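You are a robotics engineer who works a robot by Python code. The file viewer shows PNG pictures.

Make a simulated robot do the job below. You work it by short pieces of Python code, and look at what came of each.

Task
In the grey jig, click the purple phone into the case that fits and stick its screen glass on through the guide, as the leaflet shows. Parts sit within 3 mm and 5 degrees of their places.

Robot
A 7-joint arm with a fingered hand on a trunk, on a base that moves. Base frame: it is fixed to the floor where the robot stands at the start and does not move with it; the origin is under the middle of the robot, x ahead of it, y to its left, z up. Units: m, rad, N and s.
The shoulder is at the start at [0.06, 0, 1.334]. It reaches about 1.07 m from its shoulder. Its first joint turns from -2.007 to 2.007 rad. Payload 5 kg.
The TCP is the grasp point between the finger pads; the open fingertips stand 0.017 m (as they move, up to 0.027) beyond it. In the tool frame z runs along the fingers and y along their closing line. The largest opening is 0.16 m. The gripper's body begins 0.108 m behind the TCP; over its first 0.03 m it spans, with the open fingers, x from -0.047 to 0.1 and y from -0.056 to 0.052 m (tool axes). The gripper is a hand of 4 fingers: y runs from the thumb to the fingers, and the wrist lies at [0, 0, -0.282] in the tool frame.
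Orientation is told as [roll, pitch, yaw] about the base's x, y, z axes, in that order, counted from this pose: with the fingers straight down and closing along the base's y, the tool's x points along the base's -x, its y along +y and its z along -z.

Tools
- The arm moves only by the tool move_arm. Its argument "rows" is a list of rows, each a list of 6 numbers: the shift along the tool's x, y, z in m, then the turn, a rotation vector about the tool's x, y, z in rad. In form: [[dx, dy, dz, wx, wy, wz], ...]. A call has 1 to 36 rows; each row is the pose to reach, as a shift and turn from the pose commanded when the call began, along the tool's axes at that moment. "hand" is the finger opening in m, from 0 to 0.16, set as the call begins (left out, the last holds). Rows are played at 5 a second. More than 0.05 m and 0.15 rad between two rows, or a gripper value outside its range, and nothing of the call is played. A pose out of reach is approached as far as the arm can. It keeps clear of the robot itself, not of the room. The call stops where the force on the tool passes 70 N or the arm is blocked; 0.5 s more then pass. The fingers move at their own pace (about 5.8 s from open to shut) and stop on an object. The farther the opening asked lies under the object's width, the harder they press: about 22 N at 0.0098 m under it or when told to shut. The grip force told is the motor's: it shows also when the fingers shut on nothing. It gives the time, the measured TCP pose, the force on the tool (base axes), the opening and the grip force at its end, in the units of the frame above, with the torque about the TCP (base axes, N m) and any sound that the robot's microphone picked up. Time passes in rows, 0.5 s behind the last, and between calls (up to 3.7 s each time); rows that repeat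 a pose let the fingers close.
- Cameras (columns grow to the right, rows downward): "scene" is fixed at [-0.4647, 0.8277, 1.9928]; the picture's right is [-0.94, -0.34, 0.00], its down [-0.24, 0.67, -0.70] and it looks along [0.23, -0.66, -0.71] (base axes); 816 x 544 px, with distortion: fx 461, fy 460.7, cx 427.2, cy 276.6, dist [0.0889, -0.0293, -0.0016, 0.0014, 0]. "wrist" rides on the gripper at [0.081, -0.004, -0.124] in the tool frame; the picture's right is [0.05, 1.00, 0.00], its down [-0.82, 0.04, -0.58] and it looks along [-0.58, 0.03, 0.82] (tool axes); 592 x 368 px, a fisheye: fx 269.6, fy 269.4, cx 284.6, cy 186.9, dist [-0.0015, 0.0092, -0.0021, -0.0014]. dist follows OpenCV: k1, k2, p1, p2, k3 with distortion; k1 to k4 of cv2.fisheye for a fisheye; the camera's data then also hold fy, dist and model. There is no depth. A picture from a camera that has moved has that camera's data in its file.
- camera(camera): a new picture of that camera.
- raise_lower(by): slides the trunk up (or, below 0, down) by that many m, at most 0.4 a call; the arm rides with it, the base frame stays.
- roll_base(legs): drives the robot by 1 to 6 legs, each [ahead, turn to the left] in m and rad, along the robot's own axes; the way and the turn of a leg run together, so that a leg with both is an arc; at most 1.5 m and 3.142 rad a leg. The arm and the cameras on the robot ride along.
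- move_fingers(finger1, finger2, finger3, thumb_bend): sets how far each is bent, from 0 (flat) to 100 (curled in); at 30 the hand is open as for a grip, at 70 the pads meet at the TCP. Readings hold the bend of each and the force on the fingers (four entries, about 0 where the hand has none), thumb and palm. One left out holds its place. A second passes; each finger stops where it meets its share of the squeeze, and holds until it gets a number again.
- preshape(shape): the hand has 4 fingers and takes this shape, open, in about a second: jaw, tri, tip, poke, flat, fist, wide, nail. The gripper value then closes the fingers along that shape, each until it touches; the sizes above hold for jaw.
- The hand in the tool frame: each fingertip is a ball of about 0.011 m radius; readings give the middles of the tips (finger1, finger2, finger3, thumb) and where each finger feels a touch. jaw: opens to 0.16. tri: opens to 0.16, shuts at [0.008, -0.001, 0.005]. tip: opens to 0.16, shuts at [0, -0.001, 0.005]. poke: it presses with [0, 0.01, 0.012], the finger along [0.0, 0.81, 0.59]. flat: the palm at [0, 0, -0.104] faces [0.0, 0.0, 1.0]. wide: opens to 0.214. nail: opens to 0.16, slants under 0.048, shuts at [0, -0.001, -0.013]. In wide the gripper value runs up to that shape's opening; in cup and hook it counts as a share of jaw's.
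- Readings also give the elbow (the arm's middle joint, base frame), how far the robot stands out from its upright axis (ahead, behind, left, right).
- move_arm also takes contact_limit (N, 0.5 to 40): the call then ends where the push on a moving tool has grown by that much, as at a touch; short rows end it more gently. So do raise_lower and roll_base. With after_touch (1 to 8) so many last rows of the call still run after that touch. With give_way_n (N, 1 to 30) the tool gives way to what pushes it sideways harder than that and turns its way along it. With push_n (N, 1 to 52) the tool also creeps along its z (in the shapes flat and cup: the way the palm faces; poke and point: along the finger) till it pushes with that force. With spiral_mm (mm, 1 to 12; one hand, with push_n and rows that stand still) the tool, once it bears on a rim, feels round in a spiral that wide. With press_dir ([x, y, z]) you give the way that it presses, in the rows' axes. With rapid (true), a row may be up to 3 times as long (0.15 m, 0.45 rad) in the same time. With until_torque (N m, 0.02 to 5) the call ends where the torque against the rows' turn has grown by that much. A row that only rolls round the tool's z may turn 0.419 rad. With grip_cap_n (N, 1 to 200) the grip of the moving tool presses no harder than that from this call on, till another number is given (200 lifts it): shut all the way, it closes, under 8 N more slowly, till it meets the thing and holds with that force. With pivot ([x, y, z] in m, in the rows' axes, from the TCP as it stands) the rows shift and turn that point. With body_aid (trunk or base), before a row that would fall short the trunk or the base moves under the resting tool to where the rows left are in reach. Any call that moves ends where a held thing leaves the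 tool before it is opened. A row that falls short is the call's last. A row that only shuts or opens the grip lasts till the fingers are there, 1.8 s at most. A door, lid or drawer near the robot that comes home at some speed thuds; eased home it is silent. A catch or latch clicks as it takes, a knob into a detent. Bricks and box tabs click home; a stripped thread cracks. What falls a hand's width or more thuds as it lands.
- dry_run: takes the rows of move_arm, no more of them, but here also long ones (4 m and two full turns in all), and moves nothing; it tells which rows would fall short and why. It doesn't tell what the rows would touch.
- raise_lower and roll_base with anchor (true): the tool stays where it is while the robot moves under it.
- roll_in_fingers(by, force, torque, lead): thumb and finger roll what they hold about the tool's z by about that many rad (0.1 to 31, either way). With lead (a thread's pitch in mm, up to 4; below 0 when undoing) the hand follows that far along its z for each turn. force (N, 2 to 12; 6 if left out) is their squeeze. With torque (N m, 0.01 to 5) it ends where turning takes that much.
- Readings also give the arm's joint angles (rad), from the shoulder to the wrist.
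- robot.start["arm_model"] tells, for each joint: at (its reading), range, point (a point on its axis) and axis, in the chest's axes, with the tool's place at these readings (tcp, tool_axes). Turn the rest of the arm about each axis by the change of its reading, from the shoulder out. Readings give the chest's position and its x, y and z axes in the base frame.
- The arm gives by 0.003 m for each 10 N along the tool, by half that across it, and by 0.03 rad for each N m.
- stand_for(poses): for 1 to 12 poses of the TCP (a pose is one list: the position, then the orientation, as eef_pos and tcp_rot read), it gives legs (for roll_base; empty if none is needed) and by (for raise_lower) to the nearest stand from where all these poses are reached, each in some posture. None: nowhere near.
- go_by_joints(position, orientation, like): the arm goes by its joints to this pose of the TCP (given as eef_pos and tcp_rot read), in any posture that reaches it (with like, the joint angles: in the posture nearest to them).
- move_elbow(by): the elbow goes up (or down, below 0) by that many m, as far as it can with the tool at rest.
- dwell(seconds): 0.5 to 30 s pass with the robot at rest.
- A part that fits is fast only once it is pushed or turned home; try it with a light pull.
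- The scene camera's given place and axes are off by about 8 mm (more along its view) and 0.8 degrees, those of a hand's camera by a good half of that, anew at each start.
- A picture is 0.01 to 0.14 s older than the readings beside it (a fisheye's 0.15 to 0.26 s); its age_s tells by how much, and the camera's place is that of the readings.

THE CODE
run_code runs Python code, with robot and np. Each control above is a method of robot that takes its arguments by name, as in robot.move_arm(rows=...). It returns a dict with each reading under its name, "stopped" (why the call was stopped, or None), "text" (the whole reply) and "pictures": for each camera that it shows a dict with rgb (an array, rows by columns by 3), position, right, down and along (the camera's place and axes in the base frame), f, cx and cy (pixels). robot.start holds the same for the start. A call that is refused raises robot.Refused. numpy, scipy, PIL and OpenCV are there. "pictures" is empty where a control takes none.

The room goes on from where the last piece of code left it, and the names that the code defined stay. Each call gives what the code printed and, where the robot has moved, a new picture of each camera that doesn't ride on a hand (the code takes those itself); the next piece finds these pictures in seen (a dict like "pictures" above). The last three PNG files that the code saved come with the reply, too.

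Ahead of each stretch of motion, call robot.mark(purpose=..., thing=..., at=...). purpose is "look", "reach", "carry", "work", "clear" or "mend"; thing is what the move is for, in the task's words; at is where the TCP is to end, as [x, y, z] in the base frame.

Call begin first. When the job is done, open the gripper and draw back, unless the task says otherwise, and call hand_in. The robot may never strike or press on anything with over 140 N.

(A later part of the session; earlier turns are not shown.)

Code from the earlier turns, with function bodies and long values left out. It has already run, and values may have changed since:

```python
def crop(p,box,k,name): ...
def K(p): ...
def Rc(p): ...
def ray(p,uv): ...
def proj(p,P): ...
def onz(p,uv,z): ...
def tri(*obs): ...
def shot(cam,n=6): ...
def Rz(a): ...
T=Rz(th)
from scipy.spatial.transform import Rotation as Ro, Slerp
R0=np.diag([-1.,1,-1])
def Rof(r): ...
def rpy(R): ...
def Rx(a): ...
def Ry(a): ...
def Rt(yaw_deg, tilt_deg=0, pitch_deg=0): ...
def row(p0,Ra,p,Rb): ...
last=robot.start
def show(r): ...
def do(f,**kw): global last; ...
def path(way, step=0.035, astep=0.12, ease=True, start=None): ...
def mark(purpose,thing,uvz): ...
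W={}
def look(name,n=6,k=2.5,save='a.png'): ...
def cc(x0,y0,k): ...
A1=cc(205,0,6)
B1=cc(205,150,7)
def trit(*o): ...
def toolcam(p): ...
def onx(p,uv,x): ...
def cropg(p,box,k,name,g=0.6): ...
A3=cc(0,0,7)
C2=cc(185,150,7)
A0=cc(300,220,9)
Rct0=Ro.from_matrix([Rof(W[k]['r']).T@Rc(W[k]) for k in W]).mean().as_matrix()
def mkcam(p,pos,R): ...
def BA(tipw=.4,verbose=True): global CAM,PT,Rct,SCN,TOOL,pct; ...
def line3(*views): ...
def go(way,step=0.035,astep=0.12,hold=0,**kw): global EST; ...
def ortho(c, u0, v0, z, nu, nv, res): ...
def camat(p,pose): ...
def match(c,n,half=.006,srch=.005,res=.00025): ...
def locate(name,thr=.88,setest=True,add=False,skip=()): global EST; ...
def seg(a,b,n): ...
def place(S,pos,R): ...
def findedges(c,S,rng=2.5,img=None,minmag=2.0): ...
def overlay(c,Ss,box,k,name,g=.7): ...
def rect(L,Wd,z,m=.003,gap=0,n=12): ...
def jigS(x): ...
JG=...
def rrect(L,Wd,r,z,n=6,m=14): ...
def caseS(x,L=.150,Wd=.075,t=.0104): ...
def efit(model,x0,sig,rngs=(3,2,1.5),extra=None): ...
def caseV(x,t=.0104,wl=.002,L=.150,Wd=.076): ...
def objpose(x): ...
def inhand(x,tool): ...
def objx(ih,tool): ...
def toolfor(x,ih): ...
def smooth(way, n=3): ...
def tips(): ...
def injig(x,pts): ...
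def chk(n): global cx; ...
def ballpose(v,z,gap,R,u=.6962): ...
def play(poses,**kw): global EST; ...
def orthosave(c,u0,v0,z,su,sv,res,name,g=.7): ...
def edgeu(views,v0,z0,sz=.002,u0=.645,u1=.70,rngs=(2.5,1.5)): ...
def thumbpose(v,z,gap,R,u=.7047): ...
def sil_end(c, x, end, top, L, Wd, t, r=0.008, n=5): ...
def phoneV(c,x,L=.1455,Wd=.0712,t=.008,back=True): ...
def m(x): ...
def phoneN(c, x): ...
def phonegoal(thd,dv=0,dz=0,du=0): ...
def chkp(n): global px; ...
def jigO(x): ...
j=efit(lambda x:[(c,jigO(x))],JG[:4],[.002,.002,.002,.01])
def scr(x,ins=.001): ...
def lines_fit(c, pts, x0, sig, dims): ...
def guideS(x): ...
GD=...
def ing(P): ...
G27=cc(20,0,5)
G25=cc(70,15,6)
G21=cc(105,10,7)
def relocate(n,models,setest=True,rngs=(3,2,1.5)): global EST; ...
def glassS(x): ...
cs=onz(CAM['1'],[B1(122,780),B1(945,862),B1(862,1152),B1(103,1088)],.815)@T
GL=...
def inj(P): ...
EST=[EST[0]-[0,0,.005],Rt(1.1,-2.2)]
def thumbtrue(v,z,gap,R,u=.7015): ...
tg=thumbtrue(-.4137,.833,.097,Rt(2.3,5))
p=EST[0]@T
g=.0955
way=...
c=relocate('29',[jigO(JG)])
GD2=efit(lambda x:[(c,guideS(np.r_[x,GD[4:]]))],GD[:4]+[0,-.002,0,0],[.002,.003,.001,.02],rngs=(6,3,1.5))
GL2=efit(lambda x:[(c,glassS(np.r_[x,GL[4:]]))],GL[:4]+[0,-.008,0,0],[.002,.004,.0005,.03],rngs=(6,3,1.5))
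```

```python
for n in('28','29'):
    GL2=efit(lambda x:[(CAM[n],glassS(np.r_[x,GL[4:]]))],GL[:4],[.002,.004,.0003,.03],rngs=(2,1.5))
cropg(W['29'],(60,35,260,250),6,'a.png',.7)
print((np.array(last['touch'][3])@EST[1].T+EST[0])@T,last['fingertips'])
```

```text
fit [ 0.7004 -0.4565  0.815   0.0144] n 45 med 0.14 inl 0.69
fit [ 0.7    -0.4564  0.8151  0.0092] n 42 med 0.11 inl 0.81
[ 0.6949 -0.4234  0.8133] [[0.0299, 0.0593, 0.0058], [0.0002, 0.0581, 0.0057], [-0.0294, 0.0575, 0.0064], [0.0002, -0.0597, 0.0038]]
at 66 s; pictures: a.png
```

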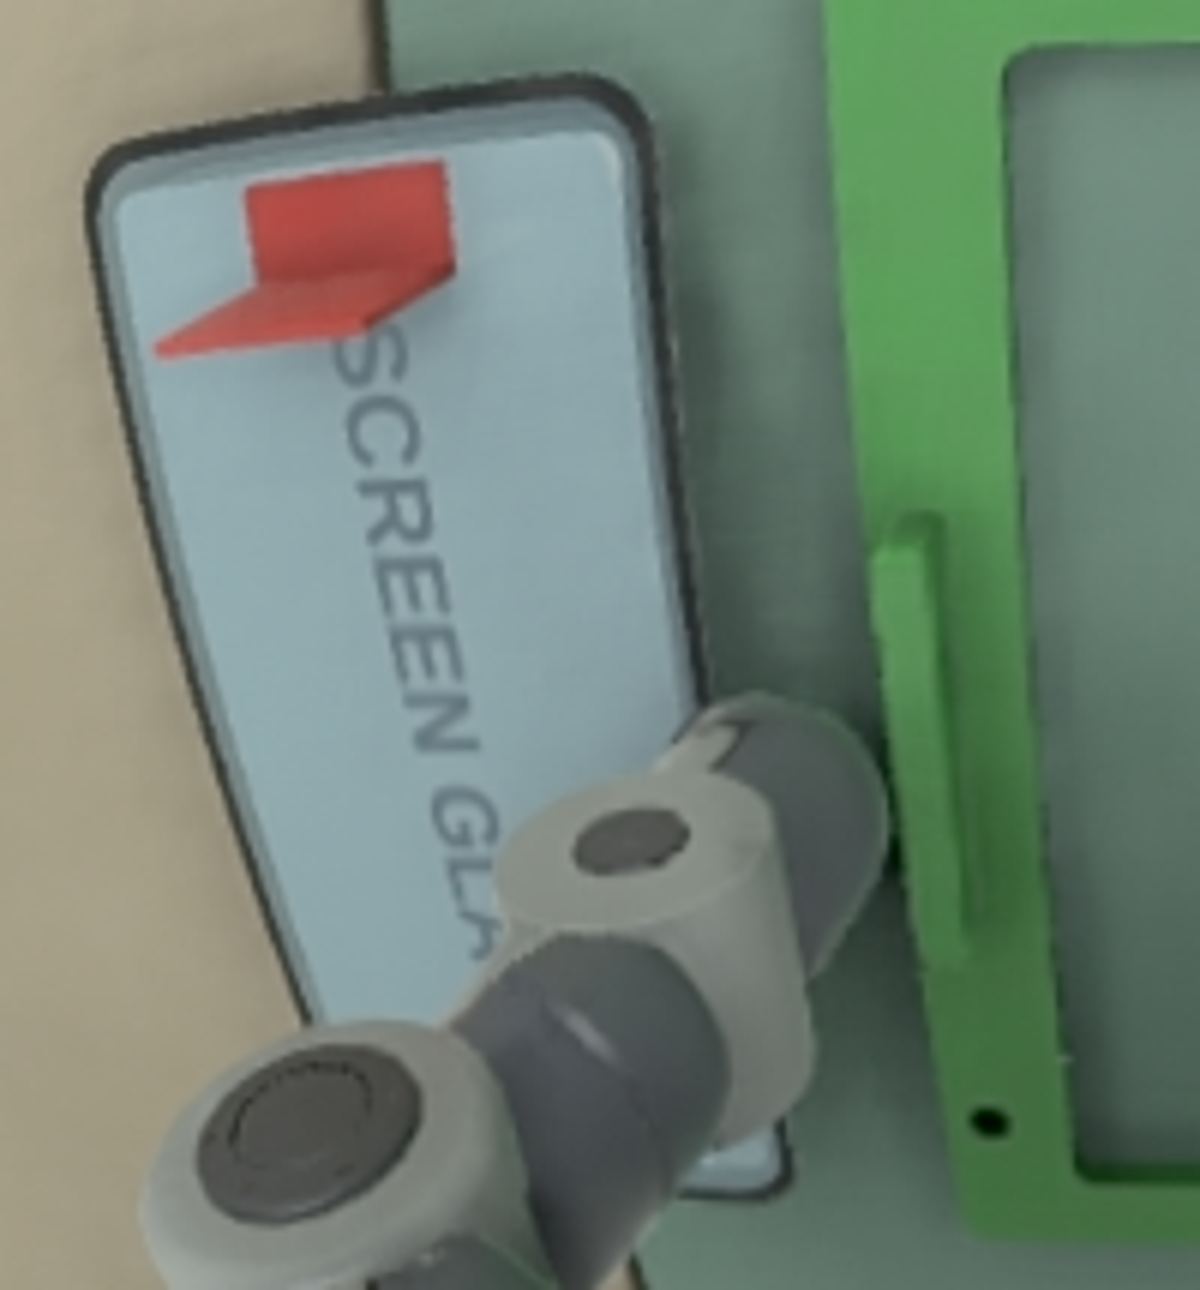

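```python
mark('reach','the guide',[.6988,-.351,.8215])
r=go([([.6992,-.3512,.8295],Rt(2.3,2,0)),([.6988,-.3508,.8215],Rt(2.3,1,0))],step=.003,astep=.025,contact_limit=4)
look('30');locate('30',skip=[n for n in PT if n[0]=='g' and n!='gear']);c=relocate('30',[jigO(JG),glassS(GL)[:12]]);print(tips())
GD2=efit(lambda x:[(c,guideS(np.r_[x,GD[4:]]))],GD[:4],[.002,.003,.001,.02],rngs=(5,3,1.5))
def touches(): return [None if t is None else ((np.array(t)@EST[1].T+EST[0])@T).round(4) for t in last.get('touch',[])]
print(touches())
```

```text
t 67.3 uvz [ 0.6982 -0.3528  0.8253] yaw,pitch,tilt [ 2.7 -0.2  0.7] F [-0.6  1.9  1.4] M [-0.04 -0.04 -0.03] gap 0.0966 gf 0.0 ff [0.0, 0.0, 0.5, 0.0, 2.9, 0.0] stop stopped in row 6: the force on the tool changed by as much as was asked; the commanded pose now lies on the row's line, as far along as the tool got
    ['touch: [-, -, [-0.0308, 0.0687, 0.0093], [0.007, -0.0719, 0.0128]]', "joints allow a turn about the tool's z of: [5.76, -0.698]", "stopped in row 6: the force on the tool changed by as much as was asked; the commanded pose now lies on the row's line, as far along as the tool got"]
cam in tool [ 0.0815 -0.0036 -0.1238]
located [ 0.6979 -0.3526  0.8258] [ 2.63 -0.18  0.77] vs reading [0. 0. 0.] {}
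fit [ 0.0011  0.0015  0.0002 -0.0005  0.0021 -0.0014] n 54 med 0.12 inl 0.87
relocated [ 0.6994 -0.3515  0.826 ] [ 2.55 -0.05  0.79]
[[ 0.6669 -0.2935  0.821 ]
 [ 0.6967 -0.2934  0.8211]
 [ 0.7268 -0.2912  0.8212]
 [ 0.7023 -0.4127  0.8209]]
fit [ 0.6988 -0.3529  0.8069  0.0527] n 120 med 0.12 inl 1.0
[None, None, array([ 0.7272, -0.2814,  0.8177]), array([ 0.6956, -0.4235,  0.8122])]
at 67 s; pictures: scene, a.png
```

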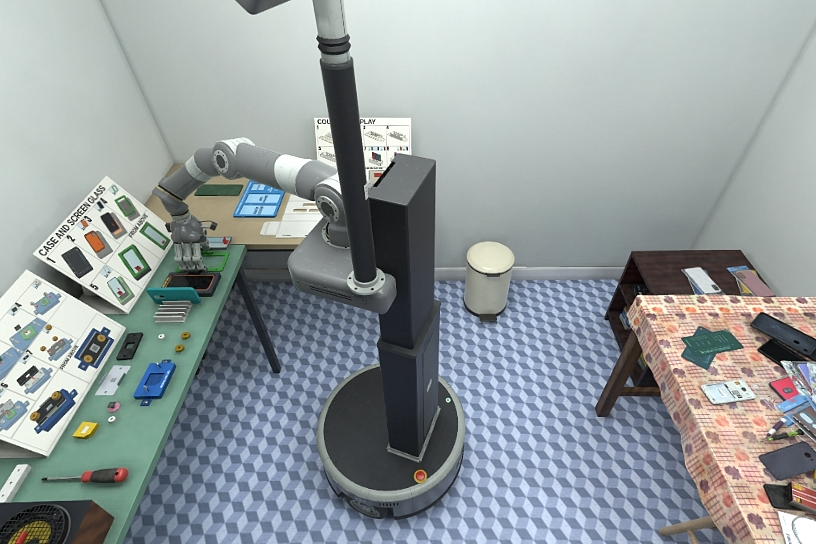

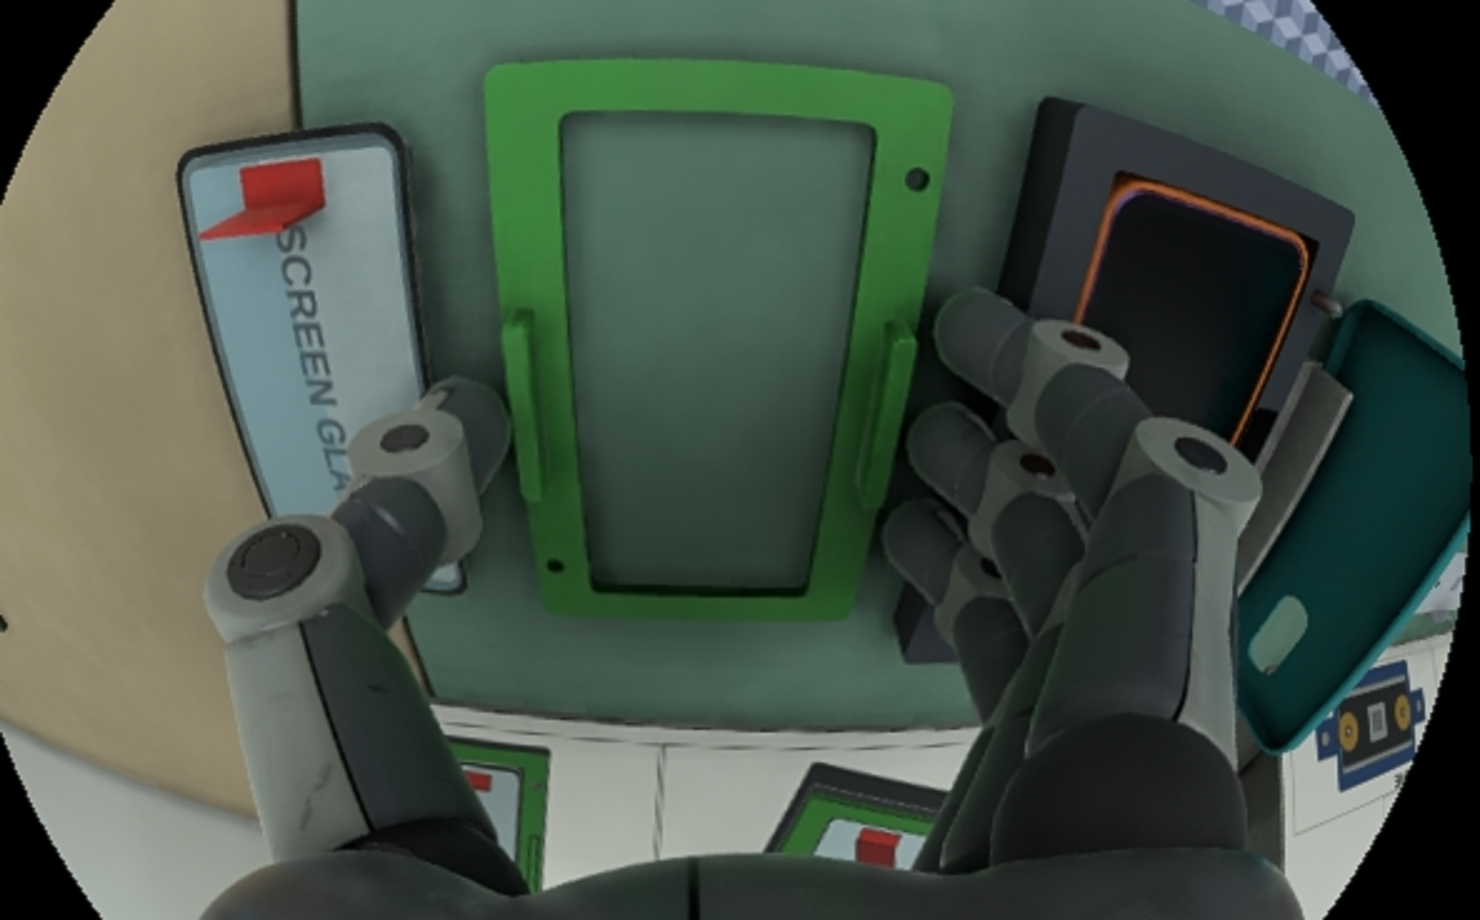

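```python
p=EST[0]@T;R=Rt(1.7,.9,0)
r=play([(p+[-.0003,.0009,0.0002],R),(p+[-.0004,.001,-.0005],R),(p+[-.0005,.001,-.002],R),(p+[-.0005,.0009,-.0032],R),(p+[-.0005,.0008,-.0042],R)],hand=.0935,contact_limit=4)
def chkg(n):
    global GD2,c
    look(n);locate(n,skip=[k for k in PT if k[0]=='g' and k!='gear']);c=relocate(n,[jigO(JG),glassS(GL)[:12]]);print(tips())
    GD2=efit(lambda x:[(c,guideS(np.r_[x,GD[4:]]))],GD2,[.002,.003,.001,.02],rngs=(5,3,1.5));print(touches())
chkg('31')
```

```text
t 68.5 uvz [ 0.6967 -0.3525  0.8224] yaw,pitch,tilt [ 1.6 -0.2  0.8] F [1.2 1.2 2.4] M [ 0.05 -0.02 -0.05] gap 0.0934 gf 0.1 ff [0.2, 0.6, 1.4, 0.0, 2.0, 0.0] stop None
    ['touch: [-, [-0.0001, 0.0482, 0.0059], [-0.0301, 0.0675, 0.0048], [0.0, -0.062, 0.0072]]', "joints allow a turn about the tool's z of: [5.76, -0.698]"]
cam in tool [ 0.0819 -0.0041 -0.1231]
located [ 0.6962 -0.3525  0.8225] [ 1.61 -0.19  0.8 ] vs reading [0. 0. 0.] {}
fit [ 0.0004  0.0009  0.0007  0.0023  0.0011 -0.0103] n 54 med 0.17 inl 0.87
relocated [ 0.6969 -0.3518  0.8232] [ 1.02 -0.18  0.95]
[[ 0.6662 -0.2945  0.8176]
 [ 0.6957 -0.2936  0.8185]
 [ 0.7254 -0.2934  0.818 ]
 [ 0.6981 -0.4118  0.818 ]]
fit [ 0.6972 -0.3513  0.8064  0.0338] n 120 med 0.13 inl 0.95
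[None, array([ 0.6962, -0.3035,  0.8181]), array([ 0.7258, -0.2837,  0.8196]), array([ 0.698 , -0.4136,  0.815 ])]
at 69 s; pictures: scene, a.png
```

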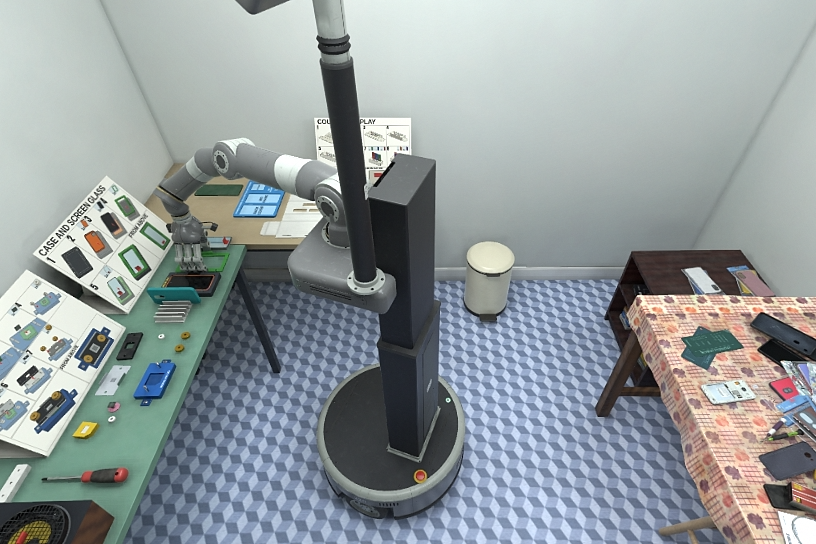

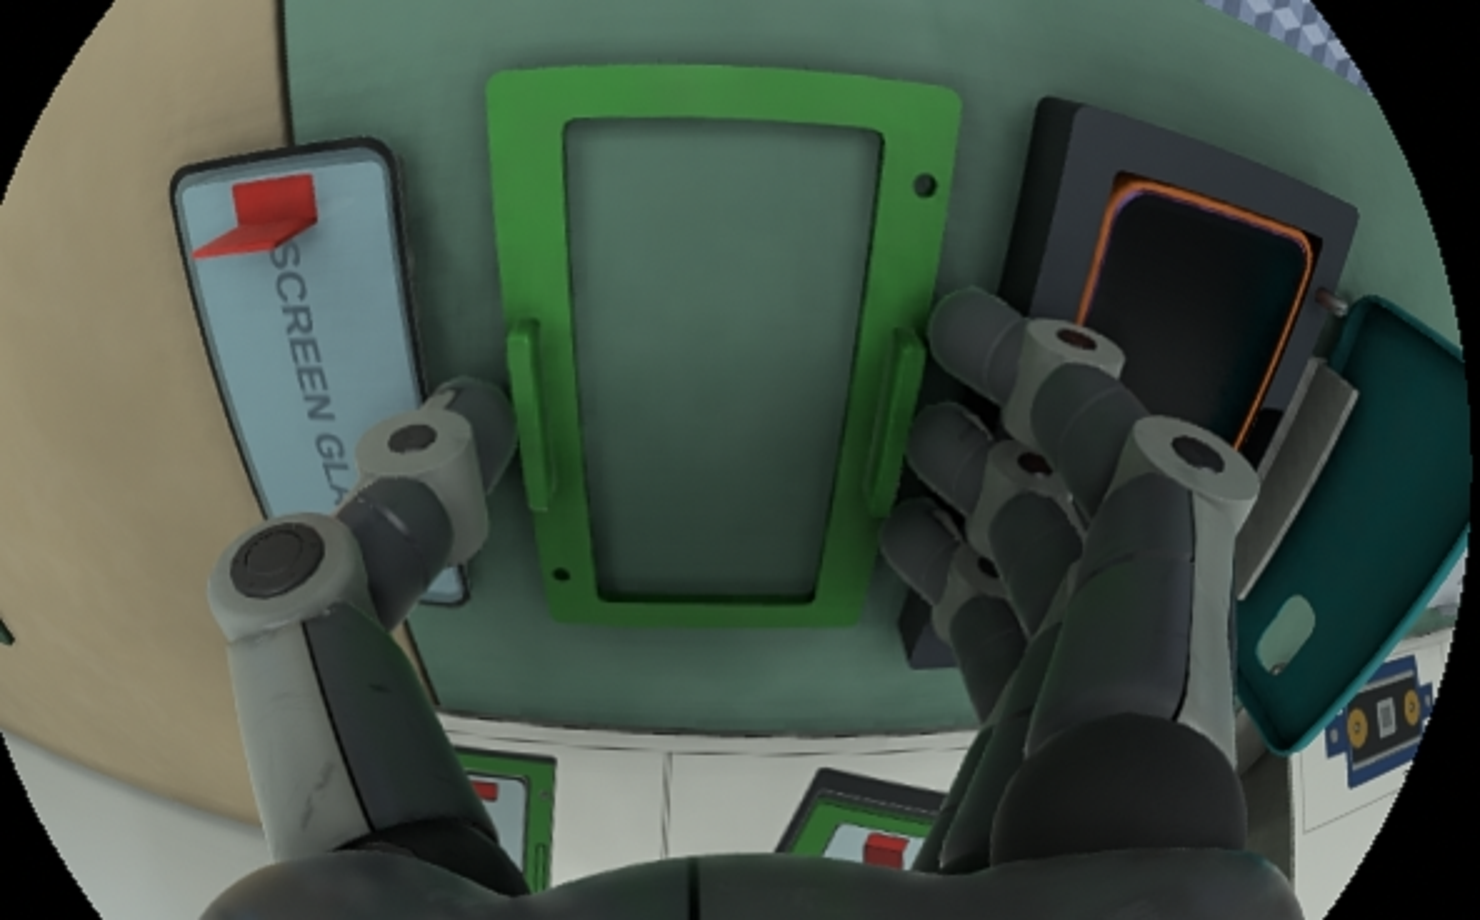

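```python
EST=[np.array(last['eef_pos'])+T@[.001,.0007,.0004],Rof(last)]
r=do(robot.move_arm,rows=[[0,0,.0005,0,0,0]]*4,hand=.08,grip_cap_n=6);print(r['fingertips'])
p=EST[0]@T
mark('carry','the guide',[.6965,-.2298,.840])
if r['grasp_force']>4:
    go([(p+[0,0,.012],EST[1]),(p+[0,.003,.042],Rt(1.3,.5,0))],step=.008);print(last['fingertips'])
look('32');locate('32',skip=[k for k in PT if k[0]=='g' and k!='gear']);c=relocate('32',[jigO(JG)])
def guide6(x): return place(np.vstack([rect(GD[4],GD[5],0,.005,gap=.02),rect(GD[6],GD[7],0,.006,gap=.045)]),x[:3],Rz(x[5])@Ry(x[4])@Rx(x[3]))
IH=inhand(np.r_[GD2[:3],0,0,GD2[3]],TOOL['31']);print(IH)
gx=efit(lambda x:[(c,guide6(x))],objx(IH,TOOL['32']),[.003,.003,.003,.03,.05,.03],rngs=(6,4,2,1.5))
IH=inhand(gx,TOOL['32']);print(IH)
overlay(c,[guide6(gx),jigO(JG)],(50,10,540,270),3,'a.png')
```

```text
t 69.9 uvz [ 0.6962 -0.3507  0.8216] yaw,pitch,tilt [ 1.6 -0.2  0.8] F [-0.1 -1.1  2.5] M [-0.02 -0.    0.  ] gap 0.091 gf 5.8 ff [1.6, 2.2, 1.7, 0.0, 5.8, 0.1] stop None
    ['mean force: [0.15, -0.21, 2.06]', 'touch: [[0.0259, 0.0475, 0.0058], [-0.0001, 0.0473, 0.0051], [-0.0238, 0.0482, 0.0056], [0.0009, -0.0494, 0.0046]]', "joints allow a turn about the tool's z of: [5.76, -0.698]"]
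[[0.03, 0.0547, 0.0056], [0.0003, 0.0559, 0.006], [-0.03, 0.0551, 0.0065], [0.0, -0.0587, 0.0039]]
t 71.7 uvz [ 0.696  -0.3504  0.8628] yaw,pitch,tilt [1.2 0.1 0.7] F [1.2 0.  0.1] M [-0.01 -0.01 -0.01] gap 0.091 gf 6.2 ff [1.7, 2.2, 1.6, 0.1, 5.5, 0.1] stop None
    ['touch: [[0.0249, 0.0473, 0.006], [0.0, 0.0466, 0.0059], [-0.024, 0.048, 0.0058], [-0.0003, -0.0489, 0.0036]]', "joints allow a turn about the tool's z of: [5.76, -0.873]"]
[[0.03, 0.0547, 0.0056], [0.0003, 0.0559, 0.006], [-0.03, 0.0551, 0.0065], [0.0, -0.0587, 0.0039]]
cam in tool [ 0.08   -0.0031 -0.1227]
located [ 0.6964 -0.3499  0.8627] [1.19 0.23 0.72] vs reading [0. 0. 0.] {}
fit [-0.0014  0.001  -0.0003 -0.0003  0.0015 -0.0015] n 33 med 0.13 inl 0.82
relocated [ 0.6954 -0.3486  0.8624] [1.1  0.31 0.73]
(array([-0.0003,  0.0002,  0.0168]), array([[-0.9999,  0.0161, -0.0035],
       [ 0.016 ,  0.9997,  0.0165],
       [ 0.0038,  0.0164, -0.9999]]))
fit [ 0.6954 -0.3489  0.8472  0.0012  0.0077  0.0352] n 112 med 0.12 inl 0.96
(array([-0.0001, -0.0006,  0.0151]), array([[-0.9999,  0.0158, -0.0026],
       [ 0.0158,  0.9998,  0.0118],
       [ 0.0028,  0.0117, -0.9999]]))
at 72 s; pictures: scene, a.png
```

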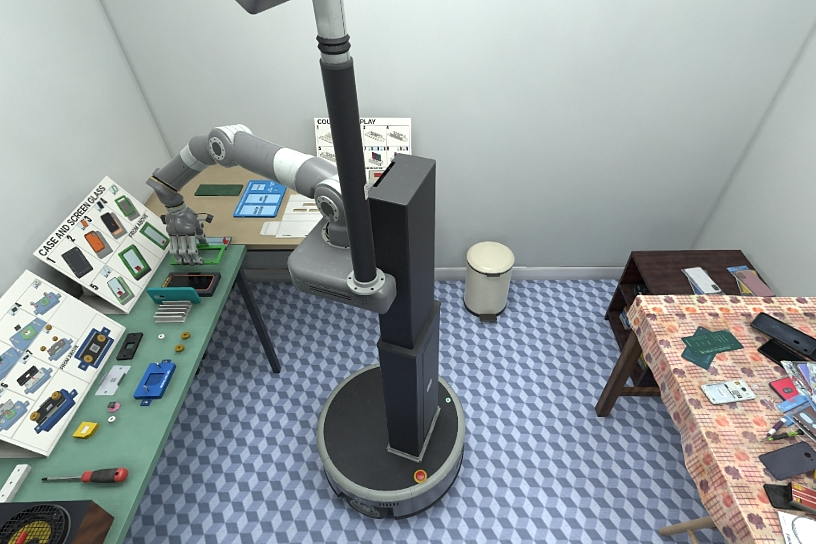

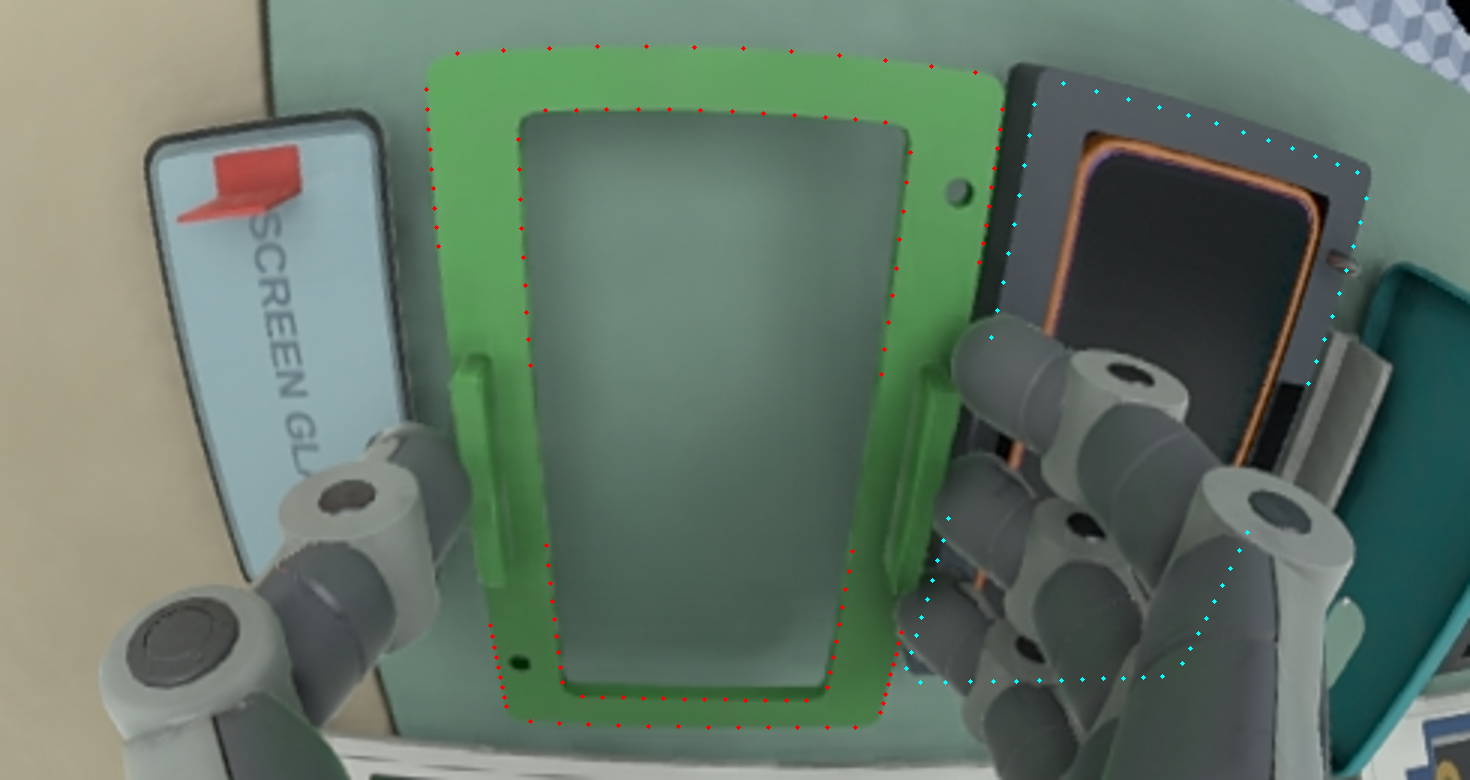

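```python
def ggoal(z,du=0,dv=0): return toolfor([JG[0]+du,JG[1]+dv,z,0,0,JG[3]],IH)
mark('carry','the guide',ggoal(.8243)[0])
tg=ggoal(.840)
go(smooth([ggoal(.848,0,-.02),tg]),step=.016)
def chkh(n):
    global gx,IH,c,j
    look(n,save=None);locate(n,skip=[k for k in PT if k[0] in 'gpn' and k!='gear'])
    a,b=JG[6]/2,JG[7]/2
    S=place(np.vstack([seg([-a,-b+.006,0],[-a,b-.006,0],20)]),JG[:3],Rz(JG[3]))
    c=CAM[n]
    gx=efit(lambda x:[(c,guide6(x))],objx(IH,TOOL[n]),[.003,.003,.003,.03,.05,.03],rngs=(2,1.5))
    IH=inhand(gx,TOOL[n]);print(IH[0],injig(gx,[[-.06,.045,-.004],[.06,-.045,-.004]]))
    pins=place(np.array([[-.06,.045,.011,1,0,0],[.06,-.045,.011,1,0,0]]),JG[:3],Rz(JG[3]))
    overlay(c,[guide6(gx),jigS(JG),pins],(170,0,420,270),5,'a.png')
chkh('33')
```

```text
t 73.8 uvz [ 0.6969 -0.2299  0.8562] yaw,pitch,tilt [ 0.7 -0.1  0.5] F [ 0.4  0.7 -0.4] M [ 0.01  0.04 -0.02] gap 0.091 gf 6.1 ff [1.7, 2.2, 1.6, 0.0, 5.5, 0.0] stop None
    ['touch: [[0.0262, 0.0472, 0.0058], [0.0002, 0.0466, 0.0059], [-0.0234, 0.0474, 0.0057], [0.0, -0.0494, 0.0042]]', "joints allow a turn about the tool's z of: [5.76, -1.222]"]
cam in tool [ 0.0801 -0.0032 -0.1229]
located [ 0.6979 -0.231   0.8565] [ 0.33 -0.15  0.26] vs reading [ 0.0005 -0.0015  0.0003] {'lfR': 0.1, 'gear': 0.3, 'wgear': 0.5}
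fit [ 0.698  -0.2314  0.8412 -0.0094 -0.0011  0.0218] n 114 med 0.18 inl 0.9
[-0.0001 -0.0005  0.0153] [[-0.0588  0.043   0.0165]
 [ 0.0617 -0.0464  0.0174]]
at 74 s; pictures: scene, a.png
```

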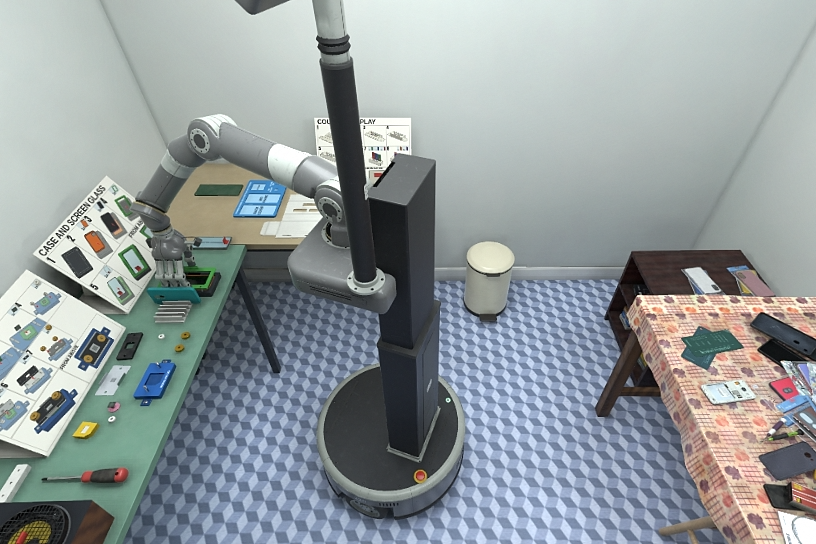

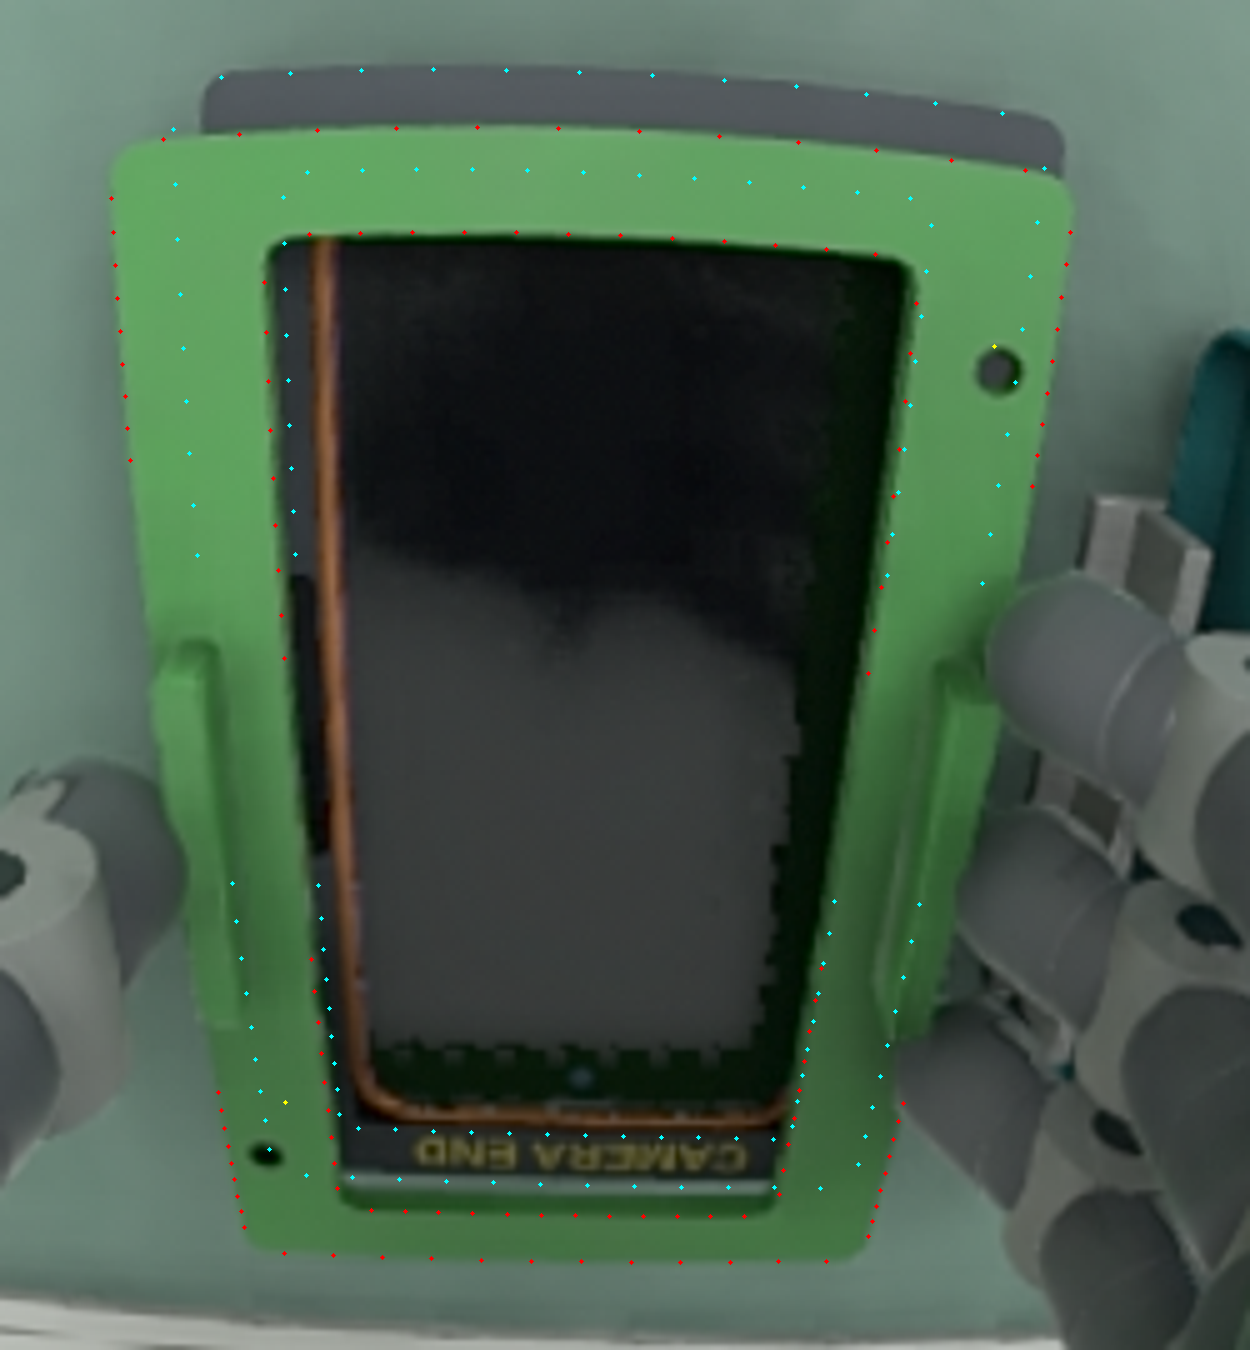

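```python
def visible(c,S,gx,margin=.0015):
    # drop samples hidden by the held guide
    p,R=objpose(gx); o=R.T@(c['position']-p); q=(S[:,:3]-p)@R; ok=np.ones(len(S),bool)
    for z in (0,-.0045):
        h=o+(q-o)*((z-o[2])/(q[:,2]-o[2]))[:,None]
        ok&=((abs(h[:,0])<GD[4]/2-margin)&(abs(h[:,1])<GD[5]/2-margin))|(abs(h[:,0])>GD[6]/2+margin)|(abs(h[:,1])>GD[7]/2+margin)
    return ok
def jigV(x):
    a,b=JG[6]/2,JG[7]/2;pa,pb=JG[4]/2,JG[5]/2
    t=np.linspace(0,np.pi/2,5); r=.005
    cor=[np.c_[-a+r-r*np.cos(t),s*(b-r+r*np.sin(t)),0*t,np.sin(t),s*np.cos(t),0*t] for s in(1,-1)]
    return place(np.vstack(cor+[seg([-a,-b+.007,0],[-a,b-.007,0],20),seg([a,-b+.007,0],[a,b-.007,0],20),seg([pa,-pb+.002,0],[pa,pb-.002,0],2),
       seg([-a+.005,-b,0],[-a+.012,-b,0],8),seg([-a+.005,b,0],[-a+.012,b,0],8),seg([-pa+.002,-pb,0],[-.026,-pb,0],2)]),x[:3],Rz(x[3]))
x0=JG[:4]+[0,.0027,0,0]; ok=visible(c,jigV(x0),gx)
j=efit(lambda x:[(c,jigV(x)[ok])],x0,[.002,.002,.001,.02],rngs=(3,2,1.5))
j32=efit(lambda x:[(CAM['32'],jigS(np.r_[x,JG[4:]]))],j,[.002,.002,.001,.02],rngs=(5,3,2,1.5))
# the case's right wall seen through the window, and in the earlier picture
S=lambda x,jj:place(seg([-.06,-.0377+x[0]-x[1],0],[.06,-.0377+x[0]+x[1],0],30),jj[:3],Rz(jj[3]))
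efit(lambda x:[(CAM['27'],S(x,JG))],[0,0],[.002,.002],rngs=(2,1.5));efit(lambda x:[(c,S(x,j))],[0,0],[.002,.002],rngs=(2,1.5))
overlay(c,[guide6(gx),jigV(j)[ok],S([0,0],j)],(170,0,420,270),5,'a.png')
overlay(CAM['32'],[jigS(np.r_[j32,JG[4:]])],(340,10,540,270),5,'b.png')
```

```text
fit [ 0.6958 -0.2268  0.8195  0.0157] n 48 med 0.13 inl 0.98
fit [ 0.6934 -0.2296  0.8203  0.0209] n 76 med 0.33 inl 0.68
fit [-0.0007 -0.0002] n 28 med 0.36 inl 0.89
fit [-0.0007 -0.0004] n 30 med 0.2 inl 1.0
at 74 s; pictures: a.png, b.png
```

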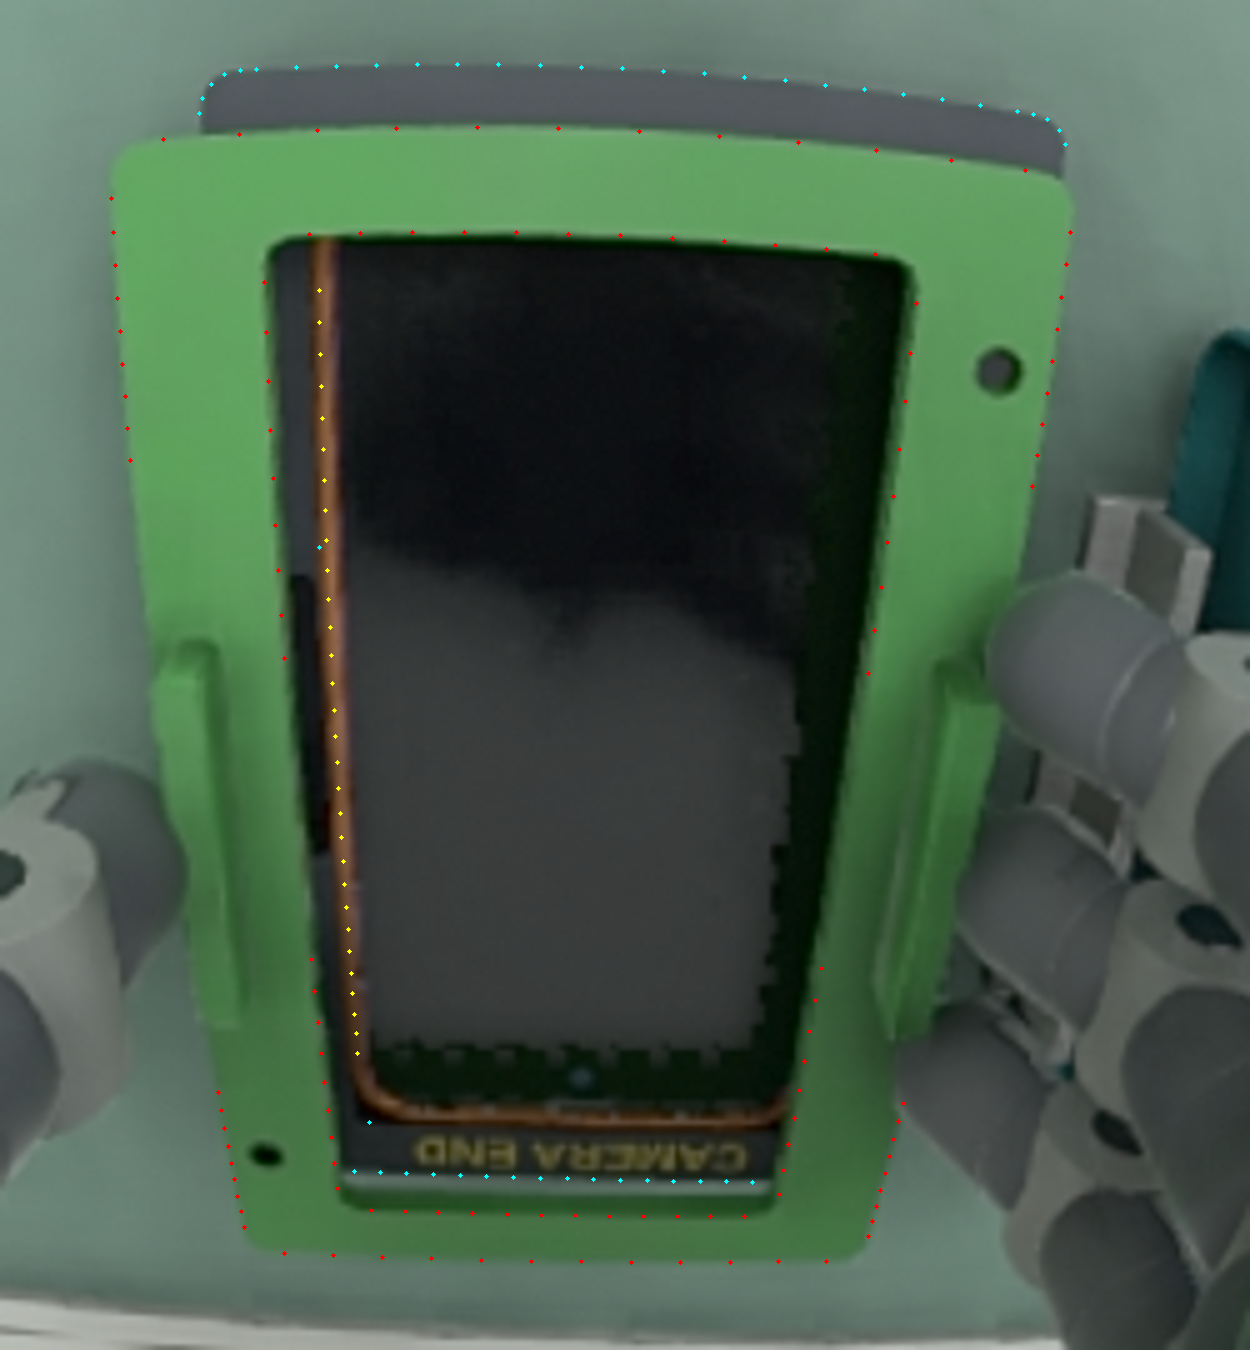

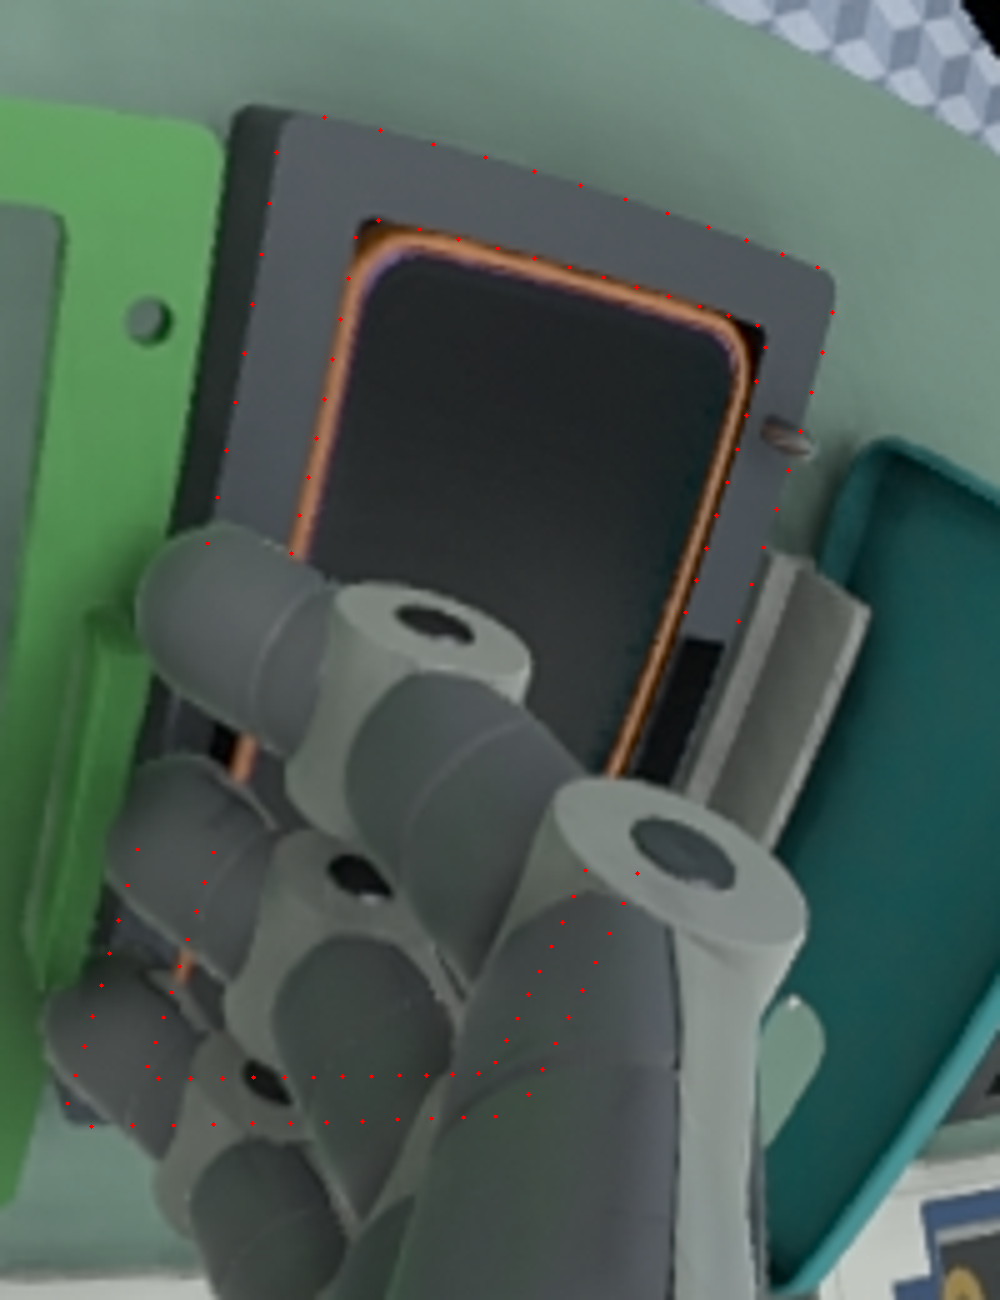

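```python
JG0=JG.copy(); JG=np.r_[j[:3],.015,JG[4:]]
go([ggoal(JG[2]+.017)],step=.003)
def chkh(n):
    global gx,IH,c,EST
    look(n,save=None)
    r=last; TOOL[n]=(EST[0].copy(),Ro.from_matrix([Rof(r),Rc(W[n])@Rct0.T]).mean().as_matrix()); c=CAM[n]=camat(W[n],TOOL[n])
    gx=efit(lambda x:[(c,guide6(x))],objx(IH,TOOL[n]),[.003,.003,.003,.03,.05,.03],rngs=(3,1.5)); IH=inhand(gx,TOOL[n])
    M=np.vstack([jigV(JG),S([-.0007,-.0002],JG)]); M=M[visible(c,M,gx,.001)]
    p0,R=TOOL[n]
    pose=lambda x:(p0+x[:3],Ro.from_rotvec(x[3:]).as_matrix()@R)
    x=efit(lambda x:[(camat(W[n],pose(x)),M)],np.zeros(6),[.0015]*3+[.002,.002,.005],rngs=(2.5,2,1.5))
    TOOL[n]=pose(x);c=CAM[n]=camat(W[n],TOOL[n]);EST=list(TOOL[n]);gx=objx(IH,TOOL[n])
    print(EST[0]@T,gx,injig(gx,[[-.06,.045,-.004],[.06,-.045,-.004]]))
    pins=place(np.array([[-.06,.045,.011,1,0,0],[.06,-.045,.011,1,0,0]]),JG[:3],Rz(JG[3]))
    overlay(c,[guide6(gx),M,pins],(170,0,420,270),5,'a.png')
chkh('34')
```

```text
t 75.1 uvz [ 0.6947 -0.2253  0.8502] yaw,pitch,tilt [-0.3 -0.2  1.1] F [-0.1 -0.8 -0.4] M [-0.03  0.01  0.02] gap 0.0909 gf 5.6 ff [1.8, 3.4, 1.6, 0.0, 5.7, 0.0] stop None
    ['touch: [[0.0255, 0.0471, 0.0057], [0.0002, 0.0469, 0.005], [-0.0244, 0.0482, 0.0058], [0.0005, -0.0491, 0.0027]]', "joints allow a turn about the tool's z of: [5.76, -1.222]"]
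cam in tool [ 0.0817 -0.0042 -0.124 ]
fit [ 0.696  -0.2268  0.8366  0.005  -0.009   0.0109] n 118 med 0.15 inl 0.84
fit [ 0.0008 -0.0004 -0.0003  0.0001 -0.0003  0.0031] n 26 med 0.09 inl 0.92
[ 0.6963 -0.2271  0.8515] [ 0.6966 -0.2274  0.8363  0.005  -0.0093  0.014 ] [[-0.0592  0.0444  0.0125]
 [ 0.0607 -0.0457  0.0131]]
at 75 s; pictures: scene, a.png
```

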